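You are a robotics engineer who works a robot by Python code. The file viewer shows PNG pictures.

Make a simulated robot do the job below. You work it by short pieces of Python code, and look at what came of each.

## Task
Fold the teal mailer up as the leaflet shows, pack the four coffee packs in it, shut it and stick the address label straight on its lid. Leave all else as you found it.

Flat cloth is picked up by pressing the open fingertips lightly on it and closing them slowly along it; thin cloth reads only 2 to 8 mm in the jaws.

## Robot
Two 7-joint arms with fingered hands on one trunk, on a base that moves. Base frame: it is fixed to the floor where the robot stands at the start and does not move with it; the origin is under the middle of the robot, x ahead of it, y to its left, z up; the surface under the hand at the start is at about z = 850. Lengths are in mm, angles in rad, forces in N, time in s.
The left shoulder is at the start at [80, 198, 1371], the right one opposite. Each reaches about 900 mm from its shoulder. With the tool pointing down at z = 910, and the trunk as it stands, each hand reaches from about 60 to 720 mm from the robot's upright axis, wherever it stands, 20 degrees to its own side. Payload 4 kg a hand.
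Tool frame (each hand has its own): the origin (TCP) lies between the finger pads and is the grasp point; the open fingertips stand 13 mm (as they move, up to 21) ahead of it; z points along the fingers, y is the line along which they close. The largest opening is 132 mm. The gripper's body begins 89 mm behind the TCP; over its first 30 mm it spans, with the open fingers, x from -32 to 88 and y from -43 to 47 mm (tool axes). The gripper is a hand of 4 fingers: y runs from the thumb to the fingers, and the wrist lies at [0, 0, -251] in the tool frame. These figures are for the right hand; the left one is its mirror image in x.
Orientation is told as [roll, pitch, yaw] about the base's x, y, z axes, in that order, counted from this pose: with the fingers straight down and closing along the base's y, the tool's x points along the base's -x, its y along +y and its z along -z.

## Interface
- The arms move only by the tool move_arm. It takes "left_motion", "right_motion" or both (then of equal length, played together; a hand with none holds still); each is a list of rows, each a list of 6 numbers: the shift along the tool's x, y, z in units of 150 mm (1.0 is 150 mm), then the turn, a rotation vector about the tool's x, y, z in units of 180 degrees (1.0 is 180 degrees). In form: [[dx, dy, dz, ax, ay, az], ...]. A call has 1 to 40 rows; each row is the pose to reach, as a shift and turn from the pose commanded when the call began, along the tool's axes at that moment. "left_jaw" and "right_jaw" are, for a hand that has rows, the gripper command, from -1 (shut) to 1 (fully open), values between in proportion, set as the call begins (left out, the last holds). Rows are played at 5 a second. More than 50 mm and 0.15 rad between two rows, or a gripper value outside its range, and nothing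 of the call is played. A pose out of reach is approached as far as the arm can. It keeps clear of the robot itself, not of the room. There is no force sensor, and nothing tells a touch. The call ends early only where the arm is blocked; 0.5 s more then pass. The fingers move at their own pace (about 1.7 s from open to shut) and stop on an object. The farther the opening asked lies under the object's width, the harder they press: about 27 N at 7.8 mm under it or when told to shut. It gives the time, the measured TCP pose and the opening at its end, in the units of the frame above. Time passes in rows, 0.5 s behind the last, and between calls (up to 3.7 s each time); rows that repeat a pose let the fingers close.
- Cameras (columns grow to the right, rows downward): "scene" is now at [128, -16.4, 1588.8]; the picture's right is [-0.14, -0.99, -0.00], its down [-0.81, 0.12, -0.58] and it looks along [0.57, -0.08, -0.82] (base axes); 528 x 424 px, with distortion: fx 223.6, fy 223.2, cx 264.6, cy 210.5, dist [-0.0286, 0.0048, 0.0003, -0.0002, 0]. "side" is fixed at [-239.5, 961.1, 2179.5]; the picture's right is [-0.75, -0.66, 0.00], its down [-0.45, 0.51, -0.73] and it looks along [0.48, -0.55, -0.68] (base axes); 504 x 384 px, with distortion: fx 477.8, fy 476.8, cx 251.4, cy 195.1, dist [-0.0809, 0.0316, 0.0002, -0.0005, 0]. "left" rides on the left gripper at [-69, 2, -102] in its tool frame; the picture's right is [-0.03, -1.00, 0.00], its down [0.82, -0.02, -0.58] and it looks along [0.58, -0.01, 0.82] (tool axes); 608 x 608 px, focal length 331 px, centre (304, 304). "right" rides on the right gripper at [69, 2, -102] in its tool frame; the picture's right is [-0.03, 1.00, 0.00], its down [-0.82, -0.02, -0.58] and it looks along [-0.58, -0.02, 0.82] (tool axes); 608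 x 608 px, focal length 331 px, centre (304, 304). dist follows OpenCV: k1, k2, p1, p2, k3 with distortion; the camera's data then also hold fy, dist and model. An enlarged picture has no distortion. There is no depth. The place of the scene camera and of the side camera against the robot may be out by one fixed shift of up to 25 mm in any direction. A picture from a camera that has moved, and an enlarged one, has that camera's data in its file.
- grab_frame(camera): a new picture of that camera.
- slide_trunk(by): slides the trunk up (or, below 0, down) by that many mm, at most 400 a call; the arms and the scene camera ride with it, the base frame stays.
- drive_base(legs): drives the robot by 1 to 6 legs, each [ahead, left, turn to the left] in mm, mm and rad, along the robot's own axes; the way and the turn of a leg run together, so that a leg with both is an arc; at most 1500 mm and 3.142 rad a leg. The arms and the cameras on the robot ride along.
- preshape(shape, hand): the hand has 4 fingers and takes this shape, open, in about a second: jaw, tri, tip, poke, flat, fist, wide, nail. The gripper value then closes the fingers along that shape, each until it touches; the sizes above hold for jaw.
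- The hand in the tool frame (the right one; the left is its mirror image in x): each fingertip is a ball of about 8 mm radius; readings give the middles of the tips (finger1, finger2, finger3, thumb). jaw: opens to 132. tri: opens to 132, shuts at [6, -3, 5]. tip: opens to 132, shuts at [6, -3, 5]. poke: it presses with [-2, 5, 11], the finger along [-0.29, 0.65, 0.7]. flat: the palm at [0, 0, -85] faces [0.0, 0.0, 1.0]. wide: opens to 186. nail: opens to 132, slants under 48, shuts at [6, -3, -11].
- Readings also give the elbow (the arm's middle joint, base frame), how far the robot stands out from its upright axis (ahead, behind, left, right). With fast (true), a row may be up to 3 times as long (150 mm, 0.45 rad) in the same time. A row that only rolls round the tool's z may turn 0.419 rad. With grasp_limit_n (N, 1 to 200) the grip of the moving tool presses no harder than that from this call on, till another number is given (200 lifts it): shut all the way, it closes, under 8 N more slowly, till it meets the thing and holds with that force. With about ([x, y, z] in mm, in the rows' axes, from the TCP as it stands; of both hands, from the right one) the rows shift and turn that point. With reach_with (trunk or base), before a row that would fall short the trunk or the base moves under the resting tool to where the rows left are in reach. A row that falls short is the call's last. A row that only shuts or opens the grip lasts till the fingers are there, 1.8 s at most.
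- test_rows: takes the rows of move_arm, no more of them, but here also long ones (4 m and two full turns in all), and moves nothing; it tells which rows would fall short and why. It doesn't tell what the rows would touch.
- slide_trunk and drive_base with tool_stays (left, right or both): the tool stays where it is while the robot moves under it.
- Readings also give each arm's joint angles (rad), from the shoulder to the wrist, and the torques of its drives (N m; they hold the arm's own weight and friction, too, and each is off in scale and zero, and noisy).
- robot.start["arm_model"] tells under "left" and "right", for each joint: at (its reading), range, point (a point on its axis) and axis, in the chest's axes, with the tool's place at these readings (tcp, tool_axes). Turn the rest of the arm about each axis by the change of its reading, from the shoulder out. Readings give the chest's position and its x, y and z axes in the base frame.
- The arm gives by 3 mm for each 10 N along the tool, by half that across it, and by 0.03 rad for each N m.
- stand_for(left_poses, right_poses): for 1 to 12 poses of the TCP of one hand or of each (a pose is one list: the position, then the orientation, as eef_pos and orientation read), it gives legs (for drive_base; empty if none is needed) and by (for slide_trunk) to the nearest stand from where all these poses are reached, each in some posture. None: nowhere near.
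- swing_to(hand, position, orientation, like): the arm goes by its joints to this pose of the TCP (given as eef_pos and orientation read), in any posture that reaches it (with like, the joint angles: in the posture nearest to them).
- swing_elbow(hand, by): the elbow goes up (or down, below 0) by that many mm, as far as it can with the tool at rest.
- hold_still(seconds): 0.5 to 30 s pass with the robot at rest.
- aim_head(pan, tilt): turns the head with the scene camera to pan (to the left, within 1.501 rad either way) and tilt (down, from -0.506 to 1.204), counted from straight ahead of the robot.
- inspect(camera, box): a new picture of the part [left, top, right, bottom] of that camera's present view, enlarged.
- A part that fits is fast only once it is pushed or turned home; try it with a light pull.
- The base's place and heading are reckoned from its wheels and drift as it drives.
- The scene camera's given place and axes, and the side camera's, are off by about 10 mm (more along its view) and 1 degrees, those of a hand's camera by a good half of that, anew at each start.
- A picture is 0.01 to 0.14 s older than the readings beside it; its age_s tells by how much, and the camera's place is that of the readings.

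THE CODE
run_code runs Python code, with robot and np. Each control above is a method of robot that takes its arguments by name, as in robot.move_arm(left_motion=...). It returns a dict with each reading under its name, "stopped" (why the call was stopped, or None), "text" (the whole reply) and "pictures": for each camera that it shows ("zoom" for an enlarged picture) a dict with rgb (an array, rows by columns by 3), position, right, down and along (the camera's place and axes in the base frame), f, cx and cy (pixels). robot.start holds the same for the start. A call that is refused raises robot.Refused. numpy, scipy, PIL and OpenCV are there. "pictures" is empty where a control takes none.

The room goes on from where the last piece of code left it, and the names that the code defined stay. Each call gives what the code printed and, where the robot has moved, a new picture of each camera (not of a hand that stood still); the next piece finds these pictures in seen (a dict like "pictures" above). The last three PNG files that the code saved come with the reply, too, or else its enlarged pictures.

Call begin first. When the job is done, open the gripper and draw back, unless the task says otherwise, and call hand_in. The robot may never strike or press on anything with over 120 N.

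Request:
begin()

```text
The code runs in /workdir/runs/start0.
t: 0.0
left_eef_pos: [383.5, 57.0, 1026.3]
left_orientation: [0.0, 0.0, 0.0]
left_grip_width: 131.9
left_shape: jaw
left_fingertips: [[-17.2, 73.5, 4.9], [17.8, 74.9, 3.9], [17.5, -73.5, 5.5], [-17.9, -73.7, 4.8]]
left_joint angles: [-0.428, -0.703, 1.607, 1.155, 1.857, 2.85, -2.428]
left_joint torques: [0.07, 5.45, 14.39, 5.32, -0.12, 0.05, -0.12]
left_elbow: [121.3, 181.0, 1166.4]
right_eef_pos: [457.3, -686.5, 1025.4]
right_orientation: [0.002, 0.002, 0.0]
right_grip_width: 131.8
right_shape: jaw
right_fingertips: [[17.6, 74.5, 5.3], [-18.2, 73.5, 5.3], [-17.7, -73.7, 4.8], [18.3, -73.9, 5.9]]
right_joint angles: [0.916, 1.14, -0.171, 0.86, 2.293, 2.311, -0.194]
right_joint torques: [1.2, 19.71, 11.66, 6.28, -0.01, -0.34, -0.13]
right_elbow: [269.2, -444.9, 1234.7]
trunk travel left (down, up): [-780.0, 60.0]
robot x, y, heading: [1.0, 0.7, -0.004]
stands out: [513.0, 275.0, 315.0, 771.0]
chest position: [3.8, -2.2, 1370.8]
chest axes: [[1.0, 0.0, -0.0019], [0.0, 1.0, 0.0019], [0.0019, -0.0019, 1.0]]
head pan, tilt: [-0.141, 0.951]
at 0 s; pictures: scene, right, left, side
```

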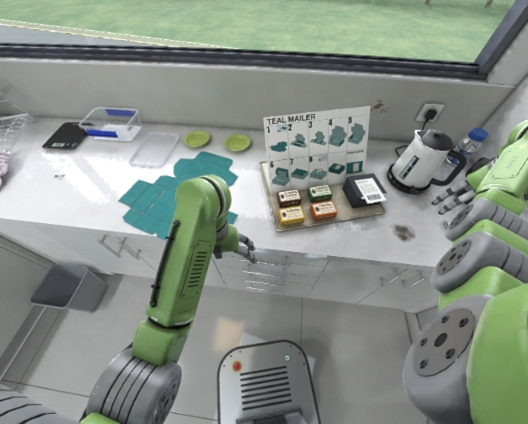

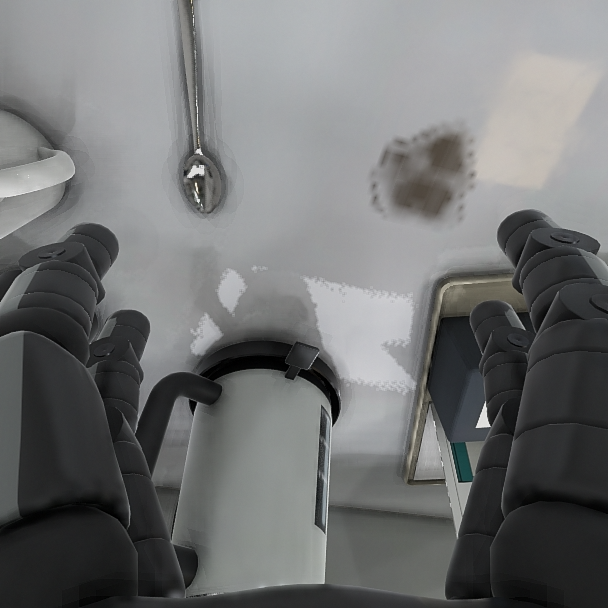

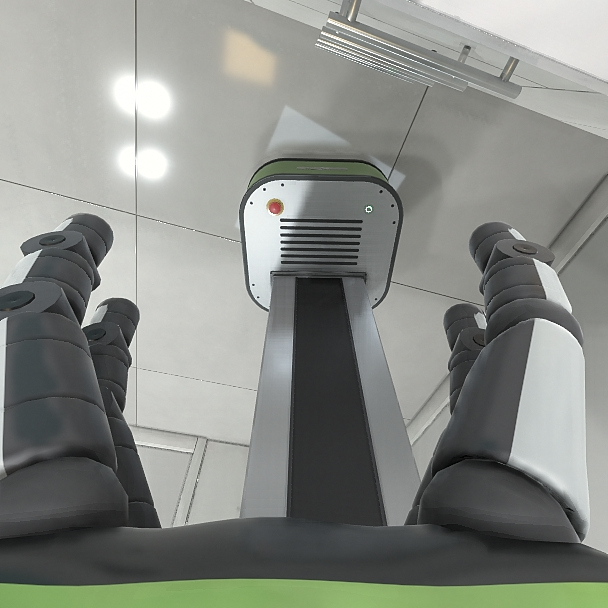

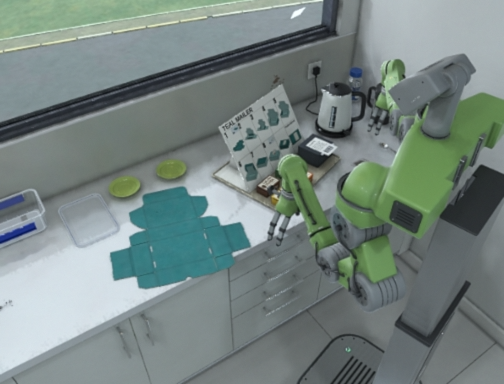

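```python
print(robot.start.keys())
from PIL import Image
def sv(r,name,key='zoom'):
    Image.fromarray(r['pictures'][key]['rgb']).save(name)
r=robot.inspect(camera='scene',box=[255,100,385,200]); sv(r,'a.png'); print(r['text'])
r=robot.inspect(camera='scene',box=[255,160,395,240]); sv(r,'b.png')
r=robot.inspect(camera='side',box=[95,170,265,300]); sv(r,'c.png')
print(robot.start['arm_model'])
```

```text
dict_keys(['stopped', 'text', 't', 'left_eef_pos', 'left_orientation', 'left_grip_width', 'left_shape', 'left_fingertips', 'left_joint angles', 'left_joint torques', 'left_elbow', 'right_eef_pos', 'right_orientation', 'right_grip_width', 'right_shape', 'right_fingertips', 'right_joint angles', 'right_joint torques', 'right_elbow', 'trunk travel left (down, up)', 'robot x, y, heading', 'stands out', 'chest position', 'chest axes', 'head pan, tilt', 'pictures', 'arm_model'])
4.00 times; it has an f, cx and cy of its own
{'left': {'at': [-0.42761, -0.70372, 1.60797, 1.15506, 1.85703, 2.84995, -2.4281], 'range': [[-1.8675, 1.8675], [-1.15192, 2.16421], [-0.45379, 1.65806], [0.03491, 2.56563], [-2.86234, 2.86234], [-2.86234, 2.86234], [-3.00197, 3.00197]], 'point': [[77.2, 200.3, 100.0], [77.4, 200.1, -0.1], [-21.2, 244.9, -128.4], [119.3, 180.8, -203.5], [213.1, 138.1, -189.3], [379.6, 62.3, -91.4], [379.9, 62.1, -161.4]], 'axis': [[-0.0019, 0.0019, 1.0], [-0.4146, -0.91, 0.0009], [-0.4146, -0.91, 0.0009], [-0.4146, -0.91, 0.0009], [-0.8026, 0.3653, -0.4716], [-0.6563, 0.5682, 0.4965], [-0.0031, 0.003, 1.0]], 'slides': [False, False, False, False, False, False, False], 'tcp': [380.4, 61.5, -342.8], 'tool_axes': [[-1.0, -0.0001, -0.0031], [-0.0001, 1.0, -0.003], [0.0031, -0.003, -1.0]]}, 'right': {'at': [0.91612, 1.14005, -0.17017, 0.86062, 2.29354, 2.31099, -0.19338], 'range':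 [[-1.8675, 1.8675], [-1.15192, 2.16421], [-0.45379, 1.65806], [0.03491, 2.56563], [-2.86234, 2.86234], [-2.86234, 2.86234], [-3.00197, 3.00197]], 'point': [[77.2, -194.8, 100.7], [77.4, -195.0, 0.7], [170.4, -316.1, -69.1], [267.3, -442.3, -133.9], [330.4, -524.5, -143.4], [452.4, -683.4, -89.6], [452.6, -683.6, -159.6]], 'axis': [[0.0019, -0.0019, -1.0], [-0.7932, -0.609, -0.0004], [-0.7932, -0.609, -0.0004], [-0.7932, -0.609, -0.0004], [0.588, -0.7661, 0.2594], [0.8512, -0.1678, -0.4973], [0.0029, -0.0027, -1.0]], 'slides': [False, False, False, False, False, False, False], 'tcp': [453.2, -684.1, -340.9], 'tool_axes': [[-1.0, 0.0001, -0.0029], [0.0001, 1.0, -0.0027], [0.0029, -0.0027, -1.0]]}}
at 0 s; pictures: a.png, b.png, c.png
```

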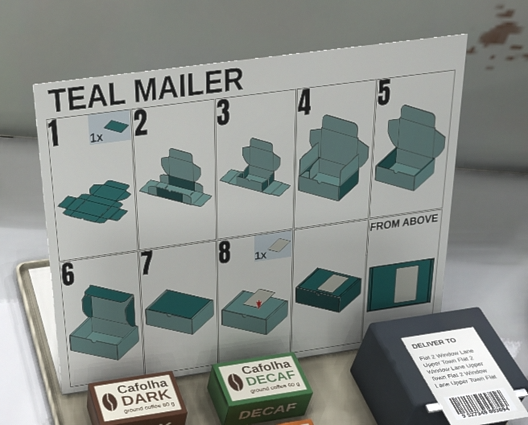

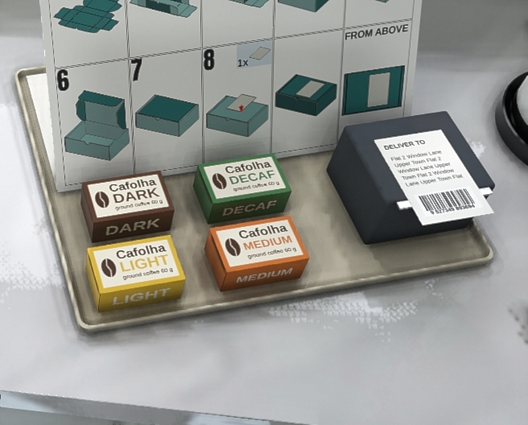

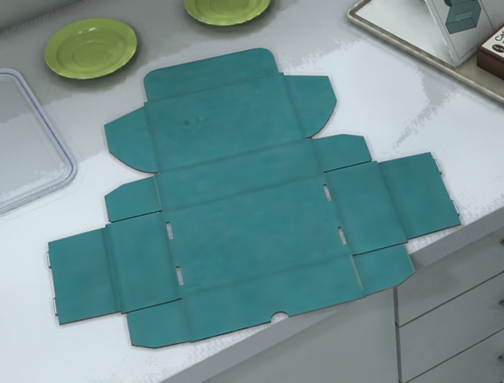

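```python
def zoom(cam,box,name=None,scale=1):
    r=robot.inspect(camera=cam,box=box)
    p=r['pictures']['zoom']
    im=Image.fromarray(p['rgb'])
    if scale!=1: im=im.resize((int(im.width*scale),int(im.height*scale)),Image.LANCZOS)
    if name: im.save(name)
    return p
zoom('scene',[262,120,322,165],'a.png',2)
zoom('scene',[312,112,372,157],'b.png',2)
zoom('scene',[268,145,372,200],'c.png',2)
print({k:(v if k!='rgb' else v.shape) for k,v in robot.start['pictures']['scene'].items()})
```

```text
{'position': array([ 128. ,  -16.4, 1588.8]), 'right': array([-0.1403, -0.9901, -0.0016]), 'down': array([-0.8072,  0.1153, -0.5789]), 'along': array([ 0.5733, -0.0799, -0.8154]), 'f': 223.6, 'cx': 264.6, 'cy': 210.5, 'fy': 223.2, 'dist': array([-0.0286,  0.0048,  0.0003, -0.0002,  0.    ]), 'model': 'radial', 'age_s': 0.026, 'rgb': (424, 528, 3)}
at 0 s; pictures: a.png, b.png, c.png
```

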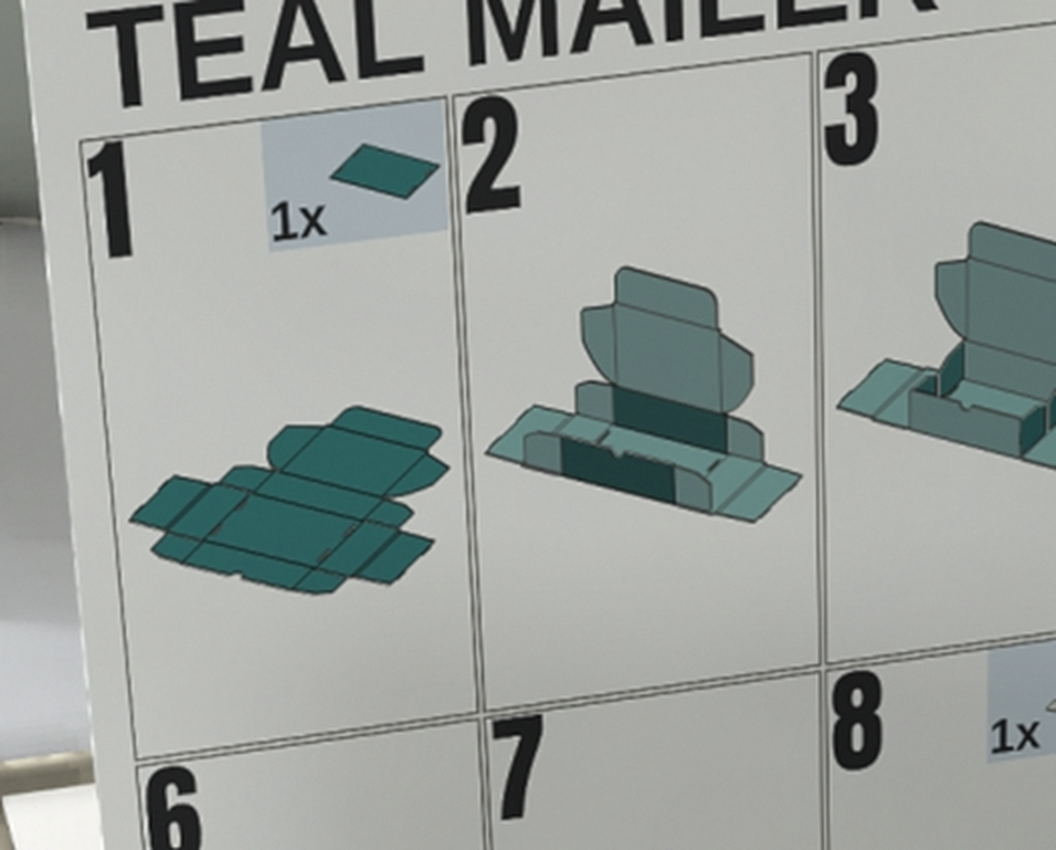

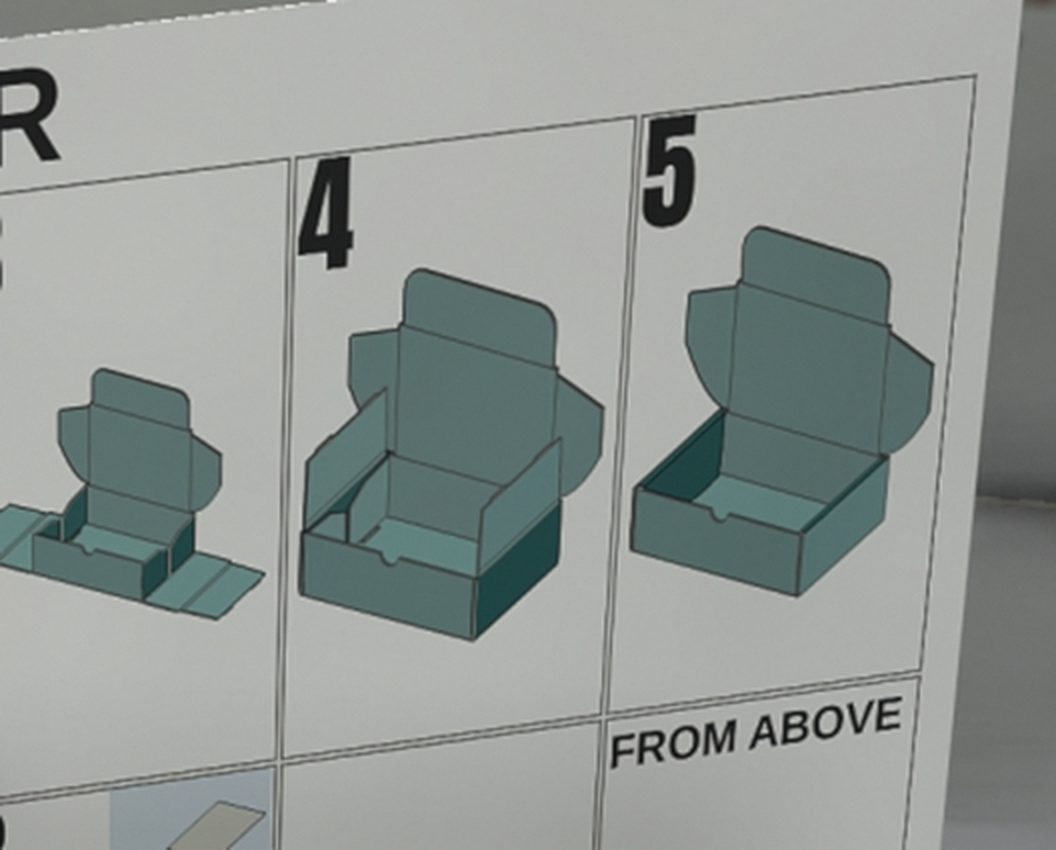

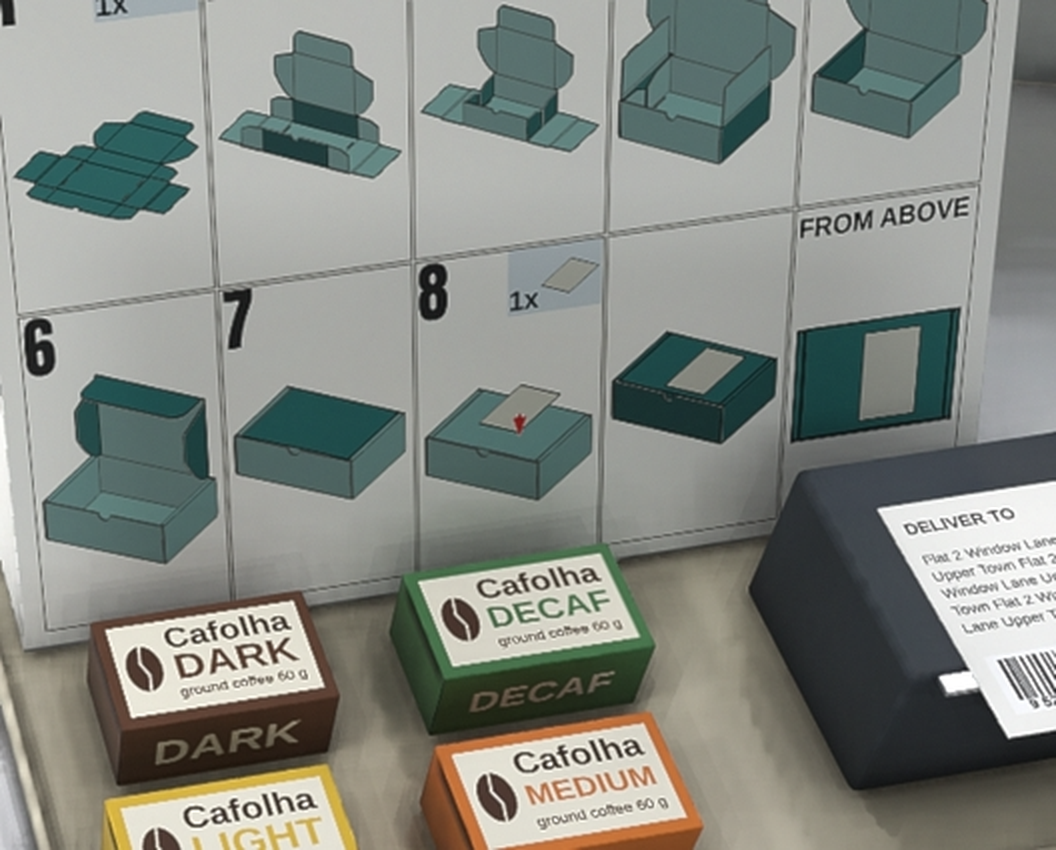

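```python
import cv2
from scipy.spatial.transform import Rotation as Rot, Slerp
np.set_printoptions(precision=1,suppress=True,linewidth=160)
R0=np.diag([-1.,1,-1])
def rpy2R(o): return Rot.from_euler('xyz',o).as_matrix()@R0
def R2rpy(R): return Rot.from_matrix(R@R0.T).as_euler('xyz')
def camK(p):
    return np.array([[p['f'],0,p['cx']],[0,p.get('fy',p['f']),p['cy']],[0,0,1.]]), np.array(p.get('dist',np.zeros(5)),float)
def camR(p): return np.array([p['right'],p['down'],p['along']],float)
def ray(p,uv):
    K,D=camK(p)
    n=cv2.undistortPoints(np.array(uv,float).reshape(-1,1,2),K,D).reshape(-1,2)
    d=np.c_[n,np.ones(len(n))]@camR(p)
    return d/np.linalg.norm(d,axis=1)[:,None]
def onz(p,uv,z):
    d=ray(p,uv); o=np.array(p['position'],float)
    return np.squeeze(o+d*((z-o[2])/d[:,2])[:,None])
def proj(p,P):
    K,D=camK(p); P=np.array(P,float).reshape(-1,3)
    c=(P-np.array(p['position']))@camR(p).T
    uv,_=cv2.projectPoints(c,np.zeros(3),np.zeros(3),K,D)
    return np.squeeze(uv)
def tri(obs):
    A=np.zeros((3,3));b=np.zeros(3)
    for p,uv in obs:
        d=ray(p,uv)[0];M=np.eye(3)-np.outer(d,d);A+=M;b+=M@np.array(p['position'])
    X=np.linalg.solve(A,b)
    return X,[float(np.linalg.norm(np.cross(X-np.array(p['position']),ray(p,uv)[0]))) for p,uv in obs]
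def ortho(p,x0,x1,y0,y1,z,s=1.0):
    # top view: up = +x, left = +y
    xs=np.arange(x1,x0,-1/s); ys=np.arange(y1,y0,-1/s)
    X,Y=np.meshgrid(xs,ys,indexing='ij')
    uv=proj(p,np.c_[X.ravel(),Y.ravel(),np.full(X.size,z)]).reshape(X.shape+(2,)).astype(np.float32)
    return cv2.remap(p['rgb'],uv[...,0],uv[...,1],cv2.INTER_CUBIC)
def grid(im,x1,y1,s,step=100):
    im=im.copy()
    H,W=im.shape[:2]
    for x in range(int(x1//step*step),int(x1-H/s),-step):
        r=int((x1-x)*s); cv2.line(im,(0,r),(W,r),(255,0,0),1); cv2.putText(im,str(x),(2,r-2),0,0.4,(255,255,0),1)
    for y in range(int(y1//step*step),int(y1-W/s),-step):
        c=int((y1-y)*s); cv2.line(im,(c,0),(c,H),(255,0,0),1); cv2.putText(im,str(y),(c+2,12),0,0.4,(255,255,0),1)
    return im
S=robot.start['pictures']
Image.fromarray(grid(ortho(S['scene'],200,1100,-900,900,850,0.7),1100,900,0.7)).save('a.png')
Image.fromarray(grid(ortho(S['side'],200,1100,-900,900,850,0.7),1100,900,0.7)).save('b.png')
```

```text
at 0 s; pictures: a.png, b.png
```

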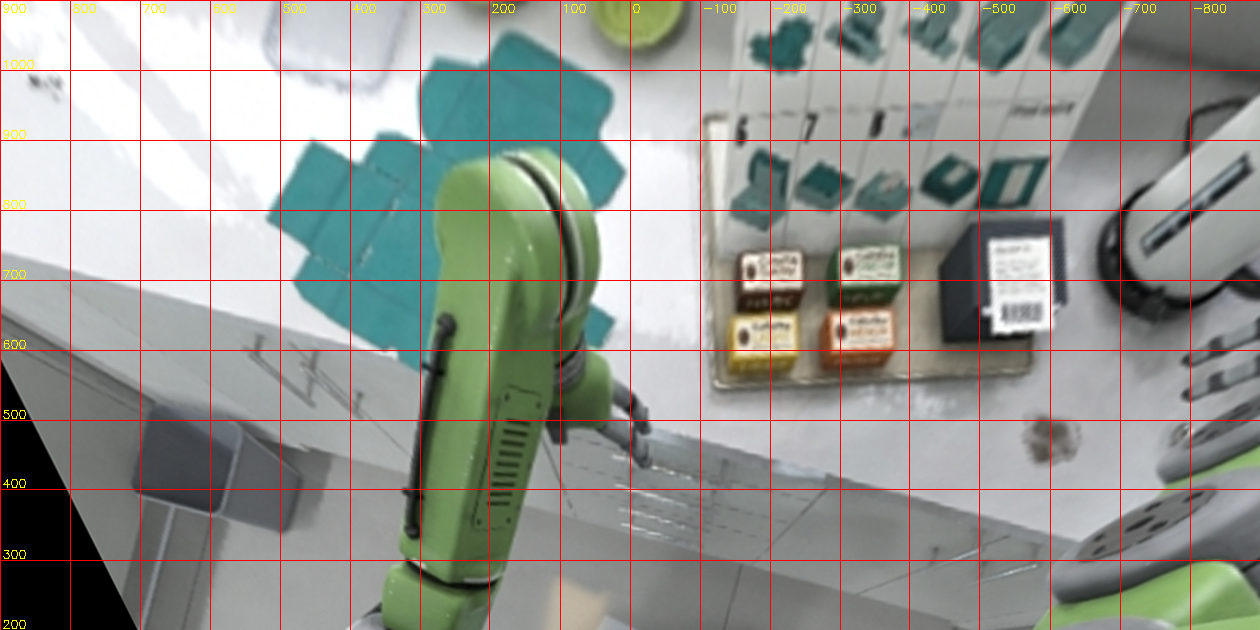

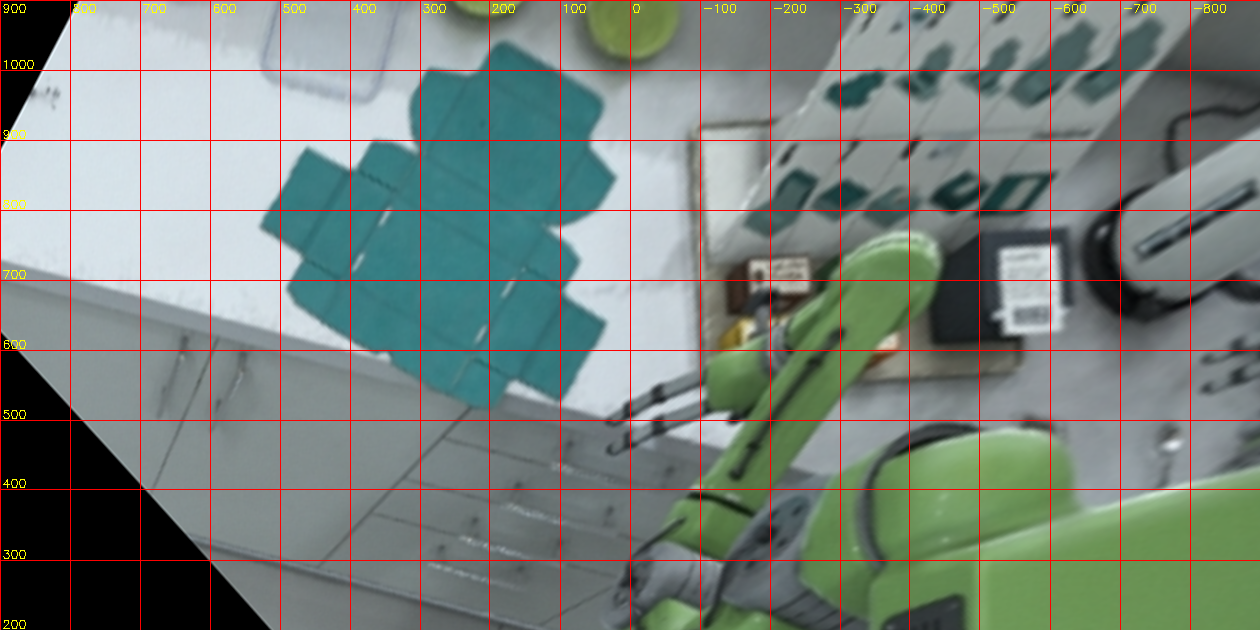

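```python
AM=robot.start['arm_model']
ST={'r':robot.start}
CMD={}
def meas(h,r=None):
    r=r or ST['r']; return np.array(r[h+'_eef_pos'],float), rpy2R(r[h+'_orientation'])
def sync(hs=('left','right')):
    for h in hs: CMD[h]=meas(h)
sync()
def fk(h,q,full=False):
    m=AM[h]; R=np.eye(3); t=np.zeros(3); pts=[];axs=[]
    for i in range(7):
        a=np.array(m['axis'][i]);a=a/np.linalg.norm(a);p=np.array(m['point'][i])
        pts.append(R@p+t);axs.append(R@a)
        Ri=Rot.from_rotvec(a*(q[i]-m['at'][i])).as_matrix()
        t=t+R@(p-Ri@p);R=R@Ri
    P=R@np.array(m['tcp'])+t; Rt=R@np.array(m['tool_axes']).T
    return (P,Rt,np.array(pts),np.array(axs)) if full else (P,Rt)
def chest(r=None):
    r=r or ST['r']; return np.array(r['chest position']),np.array(r['chest axes']).T
def ik(h,P,R,q0,ch=None,it=100):
    c,C=ch or chest(); Pc=C.T@(np.array(P)-c); Rc=C.T@R
    rg=np.array(AM[h]['range']); q=np.array(q0,float)
    for k in range(it):
        p,r,pts,axs=fk(h,q,True)
        e=np.r_[(Pc-p)/300,Rot.from_matrix(Rc@r.T).as_rotvec()]
        if np.linalg.norm(e)<1e-3: break
        J=np.r_[np.cross(axs,p-pts).T/300,axs.T]
        for _ in range(3):
            dq=J.T@np.linalg.solve(J@J.T+0.003*np.eye(6),e)
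            bad=((q<=rg[:,0]+0.031)&(dq<0))|((q>=rg[:,1]-0.031)&(dq>0))
            if not bad.any(): break
            J[:,bad]=0
        m=np.abs(dq).max()
        if m>0.3: dq*=0.3/m
        q=np.clip(q+dq,rg[:,0]+0.03,rg[:,1]-0.03)
    return q,np.linalg.norm(e)
for h in ('left','right'):
    P,R=fk(h,ST['r'][h+'_joint angles']); c,C=chest(); print(h,C@P+c,R2rpy(C@R)*57.3)
for z in (150,250,300): print(z,onz(S['scene'],[[265,340],[219,375],[314,375]],z))
print(tri([(S['scene'],[237,366]),(S['left'],[274,207])]))
print(tri([(S['scene'],[287,357]),(S['left'],[368,209])]))
print(tri([(S['scene'],[287,357]),(S['side'],[348,350])]))
for uv in ([0,222],[165,238],[260,250],[430,266]): print(onz(S['scene'],uv,850))
for uv in ([0,367],[120,308],[260,243]): print(onz(S['side'],uv,850))
help(robot.move_arm); help(robot.test_rows)
```

```text
left [ 383.5   59.8 1027.2] [-0.1 -0.1 -0. ]
right [ 456.1 -685.4 1027.1] [0. 0. 0.]
150 [[ 253.4  -34.2  150. ]
 [ 126.3  227.1  150. ]
 [  56.3 -265.1  150. ]]
250 [[ 244.7  -33.   250. ]
 [ 126.4  210.2  250. ]
 [  61.3 -247.8  250. ]]
300 [[ 240.3  -32.3  300. ]
 [ 126.5  201.7  300. ]
 [  63.8 -239.2  300. ]]
(array([150.8, 125.9, 256.2]), [5.994846622035983, 5.994846622035974])
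(array([ 151.9, -126.1,  254. ]), [6.082453472966168, 6.082453472966242])
(array([ 152.3, -135.8,  218.1]), [2.3038701624456195, 2.3038701624455475])
[742.6 977.7 850. ]
[574.9 298.6 850. ]
[476.7 -47.9 850. ]
[ 330.5 -626.7  850. ]
[768.9 960.7 850. ]
[668.3 585.2 850. ]
[510.4  65.2 850. ]
Help on function call in module __main__:

call(**given)

Help on function call in module __main__:

call(**given)
at 0 s; pictures: none, as the robot has not moved
```

```python
def upd(r): ST['r']=r; return r
def show(r=None,hs=('left','right')):
    r=r or ST['r']
    print('t',r['t'],'stopped',r['stopped'])
    for h in hs:
        P,R=meas(h,r); e=P-CMD[h][0]; er=Rot.from_matrix(R@CMD[h][1].T).as_rotvec()
        print(' ',h,P,'rpy',np.degrees(r[h+'_orientation']),'w',r[h+'_grip_width'],'err',e,np.degrees(er),'q',np.round(r[h+'_joint angles'],2).tolist())
def interp(a,b,t):
    return a[0]+(b[0]-a[0])*t, Rot.from_rotvec(Rot.from_matrix(b[1]@a[1].T).as_rotvec()*t).as_matrix()@a[1]
def nsteps(a,b,step,rstep):
    return max(np.linalg.norm(b[0]-a[0])/step, Rot.from_matrix(b[1]@a[1].T).magnitude()/rstep)
def rows_of(h,poses):
    P0,Rc=CMD[h]
    return [list(map(float,np.r_[Rc.T@(P-P0)/150,Rot.from_matrix(Rc.T@R).as_rotvec()/np.pi])) for P,R in poses]
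def dense(paths,step,rstep):
    # paths: {hand:[waypoints]} equal length
    out={h:[] for h in paths}; prev={h:CMD[h] for h in paths}
    for i in range(len(next(iter(paths.values())))):
        cur={h:(np.array(paths[h][i][0],float),np.array(paths[h][i][1],float)) for h in paths}
        n=max(1,int(np.ceil(max(nsteps(prev[h],cur[h],step,rstep) for h in paths)-1e-6)))
        for h in paths: out[h]+=[interp(prev[h],cur[h],(k+1)/n) for k in range(n)]
        prev=cur
    return out
def go(left=None,right=None,lj=None,rj=None,step=35,rstep=0.12,quiet=False,**kw):
    paths={}
    for h,w in (('left',left),('right',right)):
        if w is not None: paths[h]=[w] if isinstance(w,tuple) else list(w)
    L=max(len(v) for v in paths.values())
    for h in paths: paths[h]=paths[h]+[paths[h][-1]]*(L-len(paths[h]))
    d=dense(paths,step,rstep); N=len(next(iter(d.values())))
    for s in range(0,N,40):
        a=dict(kw)
        for h in d:
            a[h+'_motion']=rows_of(h,d[h][s:s+40])
            j=lj if h=='left' else rj
            if j is not None: a[h+'_jaw']=float(j)
        r=upd(robot.move_arm(**a))
        bad=False
        for h in d:
            CMD[h]=d[h][s:s+40][-1]
        if r['stopped']:
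            print('STOPPED',r['stopped']); print(r['text'][:600]); show(r,list(d)); sync(list(d)); return r
    if not quiet: show(r,list(d))
    return r
def test(left=None,right=None,step=50,rstep=0.15):
    paths={}
    for h,w in (('left',left),('right',right)):
        if w is not None: paths[h]=[w] if isinstance(w,tuple) else list(w)
    for h in paths:
        r=robot.test_rows(**{h+'_motion':rows_of(h,[(np.array(P,float),R) for P,R in paths[h]])})
        print(h,r['text'])
def V(*a): return np.array(a,float)
test(left=(V(380,330,1120),R0),right=(V(350,-330,1120),R0))
r=go(left=(V(380,330,1120),R0),right=[(V(420,-640,1100),R0),(V(350,-330,1120),R0)])
print(r['text'])
```

```text
left left hand would fall short: row 1 (row 1: joint 3, 6 at its end (1 is at the shoulder); short by 264.0 mm and 0.0 rad; no clear posture reaches the last pose from here; it does with the base -200.0 mm ahead and 0.0 to the left; it does with the tool turned by [0.367, -0.367, 0.0] rad about the base axes; with reach_with the robot looks for a place from which the rows are in reach)
left fingertips at the last pose, as now bent (base frame): [[398.0, 406.0, 1115.0], [362.0, 406.0, 1115.0], [362.0, 258.0, 1115.0], [398.0, 258.0, 1115.0]]
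right right hand would fall short: row 1 (row 1: joint 3, 6 at its end (1 is at the shoulder); short by 160.0 mm and 0.0 rad; no clear posture reaches the last pose from here; it does with the base -141.0 mm ahead and 141.0 to the left; with reach_with the robot looks for a place from which the rows are in reach)
right fingertips at the last pose, as now bent (base frame): [[330.0, -256.0, 1115.0], [366.0, -256.0, 1115.0], [366.0, -404.0, 1115.0], [330.0, -404.0, 1115.0]]
t 0.7 stopped None
  left [ 383.9   83.7 1034.6] rpy [-0.1  0.1  0. ] w 131.9 err [   3.9 -246.3  -85.4] [-0.1  0.1  0. ] q [-0.36, -0.78, 1.68, 1.16, 1.86, 2.84, -2.5]
  right [ 453.5 -681.7 1033.1] rpy [0. 0. 0.] w 131.8 err [ 103.5 -351.7  -86.9] [0. 0. 0.] q [0.92, 1.1, -0.14, 0.93, 2.22, 2.41, -0.26]
t: 0.7
left_eef_pos: [383.9, 83.7, 1034.6]
left_orientation: [-0.002, 0.002, 0.0]
left_grip_width: 131.9
left_shape: jaw
left_fingertips: [[-17.2, 73.5, 4.9], [17.8, 74.9, 3.9], [17.5, -73.5, 5.5], [-17.9, -73.7, 4.8]]
left_joint angles: [-0.356, -0.778, 1.679, 1.155, 1.862, 2.845, -2.496]
left_joint torques: [-0.13, 5.32, 14.68, 5.13, -0.15, 0.12, -0.09]
left_elbow: [110.3, 184.9, 1174.5]
left hand out of reach, approached as far as the arm can: row 1 (row 1: joint 3, 6 at its end (1 is at the shoulder); short by 8.0 mm and 0.0 rad)
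right_eef_pos: [453.5, -681.7, 1033.1]
right_orientation: [0.0, 0.0, 0.0]
right_grip_width: 131.8
right_shape: jaw
right_fingertips: [[17.6, 74.5, 5.3], [-18.2, 73.5, 5.3], [-17.7, -73.7, 4.8], [18.3, -73.9, 5.9]]
right_joint angles: [0.915, 1.101, -0.143, 0.927, 2.225, 2.409, -0.26]
right_joint torques: [1.93, 20.14, 12.4, 6.5, -0.19, -0.36, -0.12]
right_elbow: [269.9, -441.1, 1227.8]
left joints allow a turn about the tool's z of: [0.524, -5.411]
right joints allow a turn about the tool's z of: [3.142, -2.793]
trunk travel left (down, up): [-780.0, 60.0]
robot x, y, heading: [1.0, 0.7, -0.004]
stands out: [510.0, 275.0, 309.0, 765.0]
chest position: [2.6, -2.3, 1369.7]
chest axes: [[1.0, 0.0, -0.0013], [0.0, 1.0, 0.001], [0.0013, -0.001, 1.0]]
head pan, tilt: [-0.141, 0.951]
at 1 s; pictures: scene, right, left, side
```

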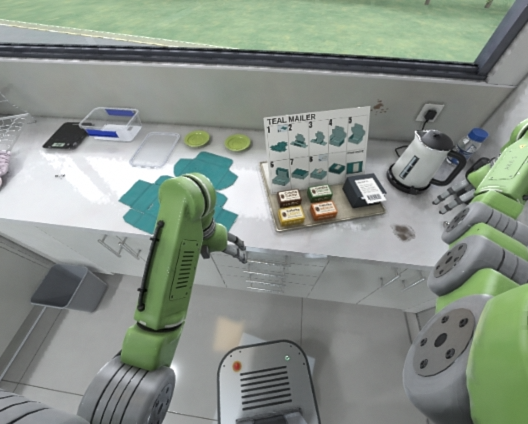

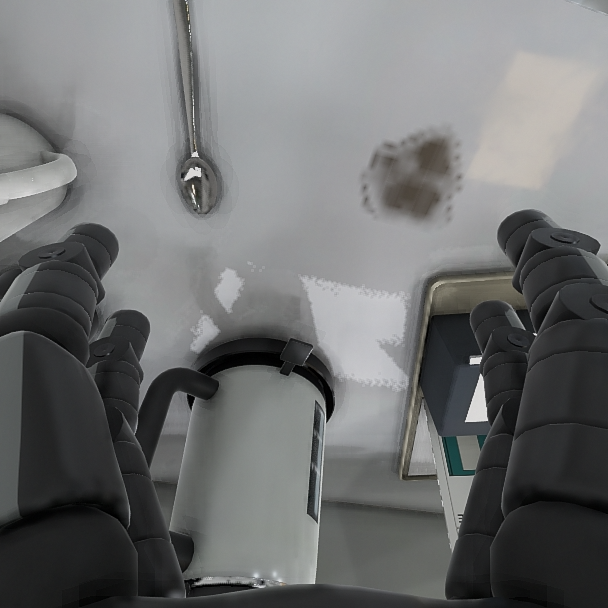

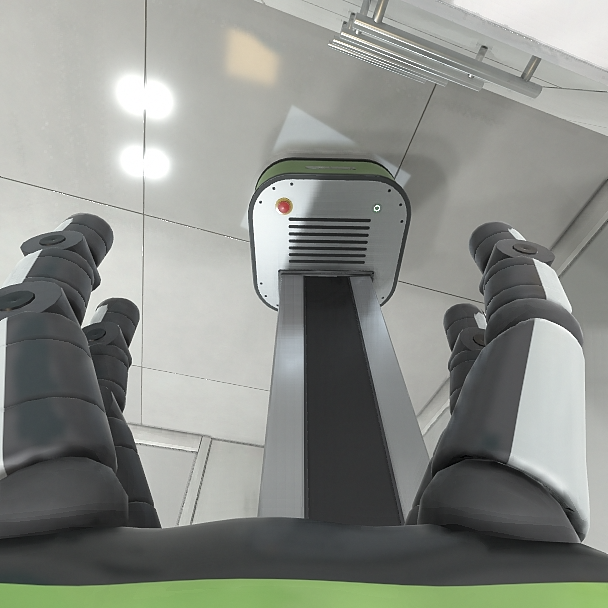

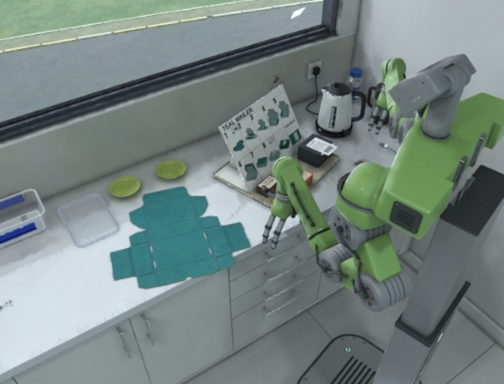

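```python
sync()
_go_src=None
def go(left=None,right=None,lj=None,rj=None,step=35,rstep=0.12,quiet=False,**kw):
    paths={}
    for h,w in (('left',left),('right',right)):
        if w is not None: paths[h]=[w] if isinstance(w,tuple) else list(w)
    L=max(len(v) for v in paths.values())
    for h in paths: paths[h]=paths[h]+[paths[h][-1]]*(L-len(paths[h]))
    d=dense(paths,step,rstep); N=len(next(iter(d.values())))
    for s in range(0,N,40):
        a=dict(kw)
        for h in d:
            a[h+'_motion']=rows_of(h,d[h][s:s+40])
            j=lj if h=='left' else rj
            if j is not None: a[h+'_jaw']=float(j)
        r=upd(robot.move_arm(**a))
        for h in d: CMD[h]=d[h][s:s+40][-1]
        short=[l for l in r['text'].split('\n') if 'out of reach' in l or 'short' in l]
        if r['stopped'] or short:
            show(r,list(d)); sync(list(d))
            raise RuntimeError('STOPPED %s %s'%(r['stopped'],short))
    if not quiet: show(r,list(d))
    return r
for h in ('left',):
    m=AM[h]; p=np.array(m['point']); print(np.linalg.norm(np.diff(p,axis=0),axis=1))
    for q in ([0,0,0,0.04,0,0,0],[0,0.5,0,0.04,0,0,0],[0,0,0.5,0.04,0,0,0],[0,0,0,0.54,0,0,0],[0,0,0,0.04,0,1.5,0],[0,0,0,0.04,1.57,2.8,0]):
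        P,R,pts,ax=fk(h,q,True); print(q,'\n',pts[[1,2,3,5]].round(0).tolist(),P,np.round(R[:,2],2).tolist())
# planar reach of wrist, with forearm pitch
import itertools
res=[]
for q2 in np.linspace(-1.12,2.13,40):
  for q3 in np.linspace(-0.42,1.63,25):
    for q4 in np.linspace(0.07,2.53,30):
        res.append((q2,q3,q4))
res=np.array(res)
def planar(q2,q3,q4):
    P,R,pts,ax=fk('left',[0,q2,q3,q4,0,0,0],True); return pts,ax
pts,ax=planar(0,0,0); print(pts,ax)
```

```text
[100.1 167.9 171.7 104.  207.5  70. ]
[0, 0, 0, 0.04, 0, 0, 0] 
 [[77.0, 200.0, -0.0], [78.0, 200.0, -168.0], [114.0, 199.0, -336.0], [91.0, 199.0, -642.0]] [ 101.3  198.5 -893.3] [0.04, -0.0, -1.0]
[0, 0.5, 0, 0.04, 0, 0, 0] 
 [[77.0, 200.0, -0.0], [158.0, 200.0, -147.0], [271.0, 200.0, -277.0], [397.0, 199.0, -557.0]] [ 526.6  198.8 -772.5] [0.52, -0.0, -0.86]
[0, 0, 0.5, 0.04, 0, 0, 0] 
 [[77.0, 200.0, -0.0], [78.0, 200.0, -168.0], [190.0, 200.0, -298.0], [317.0, 199.0, -578.0]] [ 446.1  198.7 -793.3] [0.52, -0.0, -0.86]
[0, 0, 0, 0.54, 0, 0, 0] 
 [[77.0, 200.0, -0.0], [78.0, 200.0, -168.0], [114.0, 199.0, -336.0], [241.0, 199.0, -616.0]] [ 370.1  198.7 -831.2] [0.52, -0.0, -0.86]
[0, 0, 0, 0.04, 0, 1.5, 0] 
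 [[77.0, 200.0, -0.0], [78.0, 200.0, -168.0], [114.0, 199.0, -336.0], [91.0, 199.0, -642.0]] [ 310.9  300.  -709.5] [0.88, 0.4, -0.27]
[0, 0, 0, 0.04, 1.57, 2.8, 0] 
 [[77.0, 200.0, -0.0], [78.0, 200.0, -168.0], [114.0, 199.0, -336.0], [91.0, 199.0, -642.0]] [-125.2  272.2 -536.7] [-0.86, 0.29, 0.42]
[[  77.2  200.3  100. ]
 [  77.4  200.1   -0.1]
 [  77.7  199.8 -168. ]
 [ 114.1  199.5 -335.8]
 [  78.2  199.3 -433.5]
 [  78.6  198.9 -641. ]
 [  78.7  198.8 -711. ]] [[-0.   0.   1. ]
 [ 0.  -1.   0. ]
 [ 0.  -1.   0. ]
 [ 0.  -1.   0. ]
 [-0.   0.   1. ]
 [-0.  -0.9  0.5]
 [-0.   0.   1. ]]
at 1 s; pictures: none, as the robot has not moved
```

```python
def rot2(v,a): return np.stack([v[0]*np.cos(a)-v[1]*np.sin(a), v[0]*np.sin(a)+v[1]*np.cos(a)],-1)
q2,q3,q4=np.meshgrid(np.linspace(-1.12,2.13,120),np.linspace(-0.42,1.63,80),np.linspace(0.07,2.53,90),indexing='ij')
q2,q3,q4=q2.ravel(),q3.ravel(),q4.ravel()
Wp=rot2((0.3,-168),q2)+rot2((36.4,-167.8),q2+q3)+rot2((-35.5,-305.2),q2+q3+q4)
phi=np.degrees(q2+q3+q4)
print('rows: wrist z rel shoulder; cols: r; forearm angle from straight down (min..max)')
rs=list(range(150,651,50)); print('     ',''.join('%9d'%r for r in rs))
for z in range(0,-551,-50):
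    s=''
    for r_ in rs:
        m=(np.abs(Wp[:,0]-r_)<4)&(np.abs(Wp[:,1]-z)<4)
        s+='%9s'%('%d..%d'%(phi[m].min(),phi[m].max()) if m.any() else '-')
    print('%5d'%z,s)
```

```text
rows: wrist z rel shoulder; cols: r; forearm angle from straight down (min..max)
            150      200      250      300      350      400      450      500      550      600      650
    0  143..172 137..173 137..170 135..165 132..159 126..152 119..146 111..138 108..130 103..120   93..99
  -50  134..155 130..159 126..158 126..154 123..150 119..145 113..139 105..132 103..125  98..115        -
 -100  123..139 121..145 115..146 116..144 115..141 111..137 105..132  99..126  97..119  92..109        -
 -150  114..128 112..133 107..135 107..134 105..131 102..128  95..124  93..118  91..111  86..102        -
 -200  105..117 104..121 100..123  98..123  96..122  92..120  88..116  87..111  85..104   67..92        -
 -250   96..107  95..111  89..113  88..114  86..113  83..110  82..107  81..102   78..95   70..77        -
 -300    86..97  85..101  77..103  79..104  77..104  74..102   74..99   74..93   69..84        -        -
 -350    76..88   73..92   68..94   67..95   66..94   68..92   69..89   67..83   65..65        -        -
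 -400    65..79   56..82   56..85   58..85   60..85   61..82   60..78   48..69        -        -        -
 -450    42..71   45..74   49..75   53..76   55..74   54..71   40..64        -        -        -        -
 -500    36..62   40..64   44..65   46..65   46..63   35..56        -        -        -        -        -
 -550    31..52   35..53   37..53   36..51   37..39        -        -        -        -        -        -
at 1 s; pictures: none, as the robot has not moved
```

```python
upd(robot.slide_trunk(by=50)); sync(); show()
go(left=(V(430,380,1030),R0),right=[(V(420,-600,1060),R0),(V(420,-380,1030),R0)])
hd=-0.262; n=V(np.cos(hd),np.sin(hd)); tv=V(-np.sin(hd),np.cos(hd))
tgt=n*60+tv*430; print(tgt)
r=upd(robot.drive_base(legs=[[0,200,0],[0,0,hd]])); sync(); print(r['robot x, y, heading'],r['stopped'])
x,y,h_=r['robot x, y, heading']; d=tgt-V(x,y); c_,s_=np.cos(h_),np.sin(h_)
r=upd(robot.drive_base(legs=[[c_*d[0]+s_*d[1],-s_*d[0]+c_*d[1],0]])); sync(); print(r['robot x, y, heading'],r['stopped'])
r=upd(robot.aim_head(pan=0,tilt=1.0)); show()
```

```text
t 1.9 stopped None
  left [ 384.6   82.9 1084.2] rpy [0.1 0.1 0. ] w 131.9 err [0. 0. 0.] [0. 0. 0.] q [-0.36, -0.76, 1.66, 1.17, 1.83, 2.87, -2.52]
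  right [ 454.1 -681.6 1082.2] rpy [0.1 0.2 0. ] w 131.8 err [0. 0. 0.] [0. 0. 0.] q [0.92, 1.13, -0.2, 0.95, 2.22, 2.41, -0.26]
t 4.1 stopped None
  left [ 405.3  235.2 1055.5] rpy [-0.1 -0.2  0.1] w 131.9 err [ -24.7 -144.8   25.5] [-0.1 -0.2  0.1] q [0.12, -0.76, 1.58, 1.18, 2.03, 2.66, -2.81]
  right [ 432.7 -634.  1074.4] rpy [0. 0. 0.] w 131.8 err [  12.7 -254.    44.4] [0. 0. 0.] q [0.89, 0.87, -0.09, 1.27, 1.89, 2.81, -0.57]
Traceback (most recent call last):
  File "code8", line 3, in <module>
    go(left=(V(430,380,1030),R0),right=[(V(420,-600,1060),R0),(V(420,-380,1030),R0)])
    ~~^^^^^^^^^^^^^^^^^^^^^^^^^^^^^^^^^^^^^^^^^^^^^^^^^^^^^^^^^^^^^^^^^^^^^^^^^^^^^^^
  File "code6", line 22, in go
    raise RuntimeError('STOPPED %s %s'%(r['stopped'],short))
RuntimeError: STOPPED None ["left hand out of reach, approached as far as the arm can: row 5 (row 5: the arm would meet the robot's body; short by 17.0 mm and 0.0 rad)"]
at 4 s; pictures: scene, right, left, side
```

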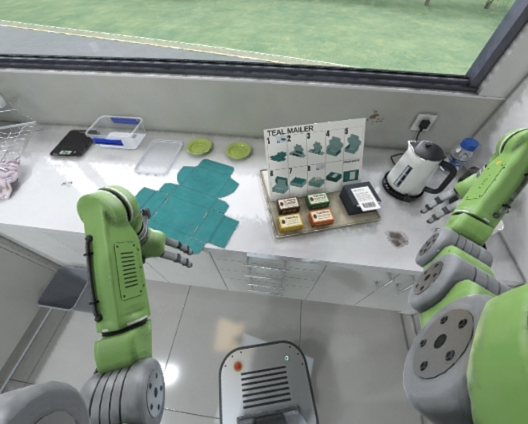

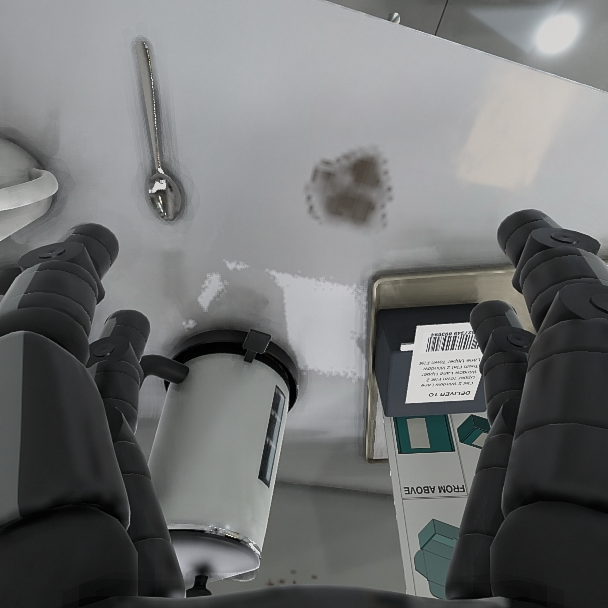

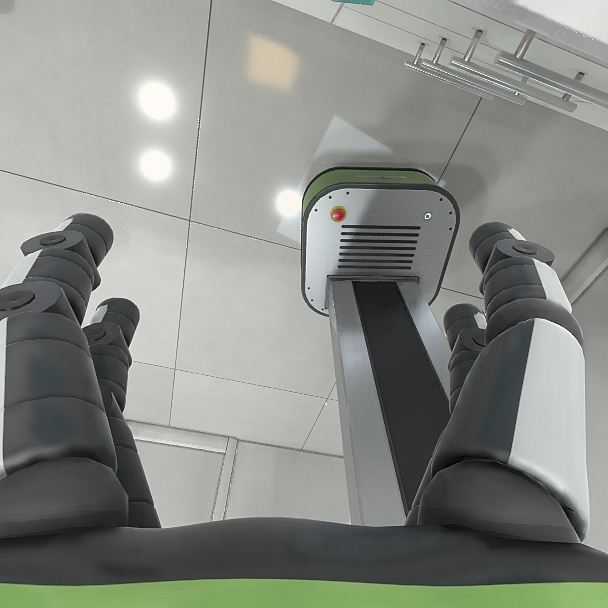

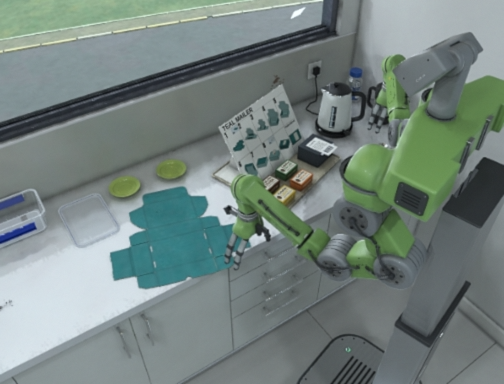

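```python
hd=-0.262; n=V(np.cos(hd),np.sin(hd)); tv=V(-np.sin(hd),np.cos(hd))
tgt=n*50+tv*430; print(tgt)
r=upd(robot.drive_base(legs=[[0,250,0],[0,0,hd]])); sync(); print(r['robot x, y, heading'],r['stopped'])
x,y,h_=r['robot x, y, heading']; d=tgt-V(x,y); c_,s_=np.cos(h_),np.sin(h_)
r=upd(robot.drive_base(legs=[[c_*d[0]+s_*d[1],-s_*d[0]+c_*d[1],0]])); sync(); print(r['robot x, y, heading'],r['stopped'])
r=upd(robot.aim_head(pan=0,tilt=1.0)); show()
```

```text
[159.7 402.4]
[2.7, 253.6, -0.258] None
[170.5, 405.4, -0.261] None
t 10.8 stopped None
  left [ 616.9  526.  1055.3] rpy [  0.1  -0.3 -14.9] w 131.9 err [-1.  -1.7 -0.3] [ 0.2 -0.1 -0.1] q [0.12, -0.76, 1.58, 1.18, 2.03, 2.66, -2.81]
  right [ 420.2 -322.1 1073.4] rpy [  0.    0.1 -15. ] w 131.8 err [-2.7 -1.9 -1.5] [ 0.1 -0.  -0. ] q [0.89, 0.87, -0.1, 1.27, 1.9, 2.81, -0.57]
at 11 s; pictures: scene, right, left, side
```

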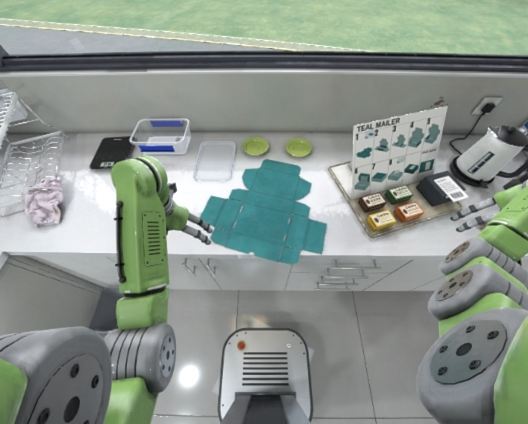

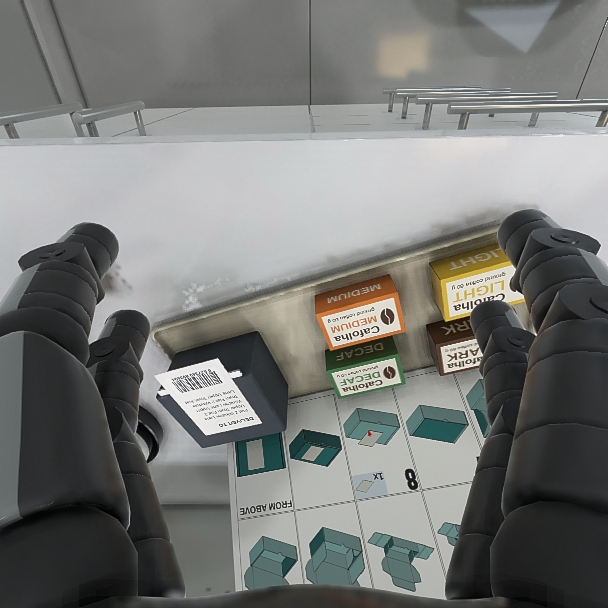

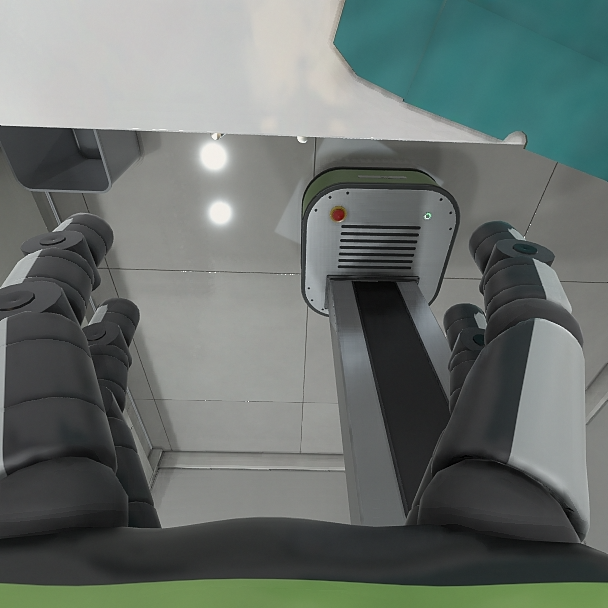

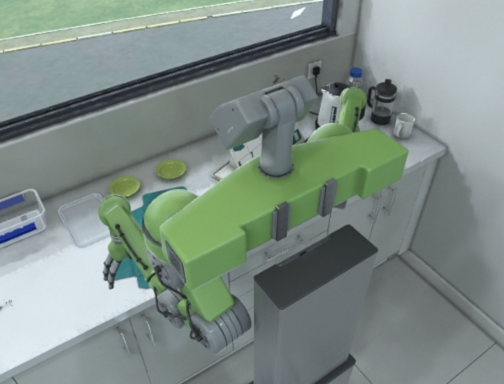

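```python
WO=V(170.5,405.4,0); WR=Rot.from_euler('z',-0.261).as_matrix()
def toW(P): return WR.T@(np.array(P,float)-WO)
def fromW(P): return WR@np.array(P,float)+WO
def meas(h,r=None):
    r=r or ST['r']; return toW(r[h+'_eef_pos']), WR.T@rpy2R(r[h+'_orientation'])
def chest(r=None):
    r=r or ST['r']; return toW(r['chest position']),WR.T@np.array(r['chest axes']).T
def cw(p):
    p=dict(p); p['position']=toW(p['position'])
    for k in ('right','down','along'): p[k]=WR.T@np.array(p[k])
    return p
def show(r=None,hs=('left','right')):
    r=r or ST['r']
    print('t',r['t'],'stopped',r['stopped'])
    for h in hs:
        P,R=meas(h,r); e=P-CMD[h][0]; er=Rot.from_matrix(R@CMD[h][1].T).as_rotvec()
        print(' ',h,P,'rpy',np.degrees(R2rpy(R)),'w',r[h+'_grip_width'],'err',e,np.degrees(er),'q',np.round(r[h+'_joint angles'],2).tolist())
def save(im,name,scale=1):
    im=Image.fromarray(im)
    if scale!=1: im=im.resize((int(im.width*scale),int(im.height*scale)),Image.LANCZOS)
    im.save(name)
def zoom(cam,box,name=None,scale=1):
    p=cw(robot.inspect(camera=cam,box=[int(b) for b in box])['pictures']['zoom'])
    if name: save(p['rgb'],name,scale)
    return p
def frame(cam):
    r=upd(robot.grab_frame(camera=cam)); return cw(r['pictures'][cam])
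r=upd(robot.hold_still(seconds=1)); sync(); show()
print(chest())
sc=frame('scene')
def mosaic(cam,x0,x1,y0,y1,z,s=2.0,tile=110):
    base=frame(cam)
    xs=np.arange(x1,x0,-1/s); ys=np.arange(y1,y0,-1/s)
    X,Y=np.meshgrid(xs,ys,indexing='ij'); P=np.c_[X.ravel(),Y.ravel(),np.full(X.size,z)]
    uv=proj(base,P); H,W=base['rgb'].shape[:2]
    out=np.zeros((X.size,3),np.uint8); th=tile*H/W
    u0,v0=np.maximum(uv.min(0),0); u1,v1=np.minimum(uv.max(0),[W,H])
    for u in np.arange(u0,u1,tile-10):
        for v in np.arange(v0,v1,th-10):
            m=(uv[:,0]>=u-1)&(uv[:,0]<u+tile-9)&(uv[:,1]>=v-1)&(uv[:,1]<v+th-9)
            if not m.any(): continue
            p=zoom(cam,[max(0,u-5),max(0,v-5),min(W,u+tile-5),min(H,v+th-5)])
            w=proj(p,P).reshape(X.shape+(2,)).astype(np.float32)
            im=cv2.remap(p['rgb'],w[...,0],w[...,1],cv2.INTER_CUBIC).reshape(-1,3)
            out[m]=im[m]
    return out.reshape(X.shape+(3,))
M0=mosaic('scene',350,950,-320,320,852,s=1.8,tile=88)
save(grid(M0,950,320,1.8,50),'a.png'); save(M0,'b.png')
```

```text
t 11.8 stopped None
  left [ 400.4  232.2 1055.1] rpy [-0.  -0.3  0.1] w 131.9 err [0. 0. 0.] [0. 0. 0.] q [0.12, -0.76, 1.58, 1.18, 2.03, 2.66, -2.81]
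  right [ 429.3 -638.  1073.5] rpy [-0.   0.1  0. ] w 131.8 err [0. 0. 0.] [0. 0. 0.] q [0.89, 0.87, -0.1, 1.27, 1.9, 2.81, -0.57]
(array([  -2.2,   -4.8, 1420.6]), array([[ 1., -0.,  0.],
       [ 0.,  1., -0.],
       [-0.,  0.,  1.]]))
at 12 s; pictures: scene, side, a.png, b.png
```

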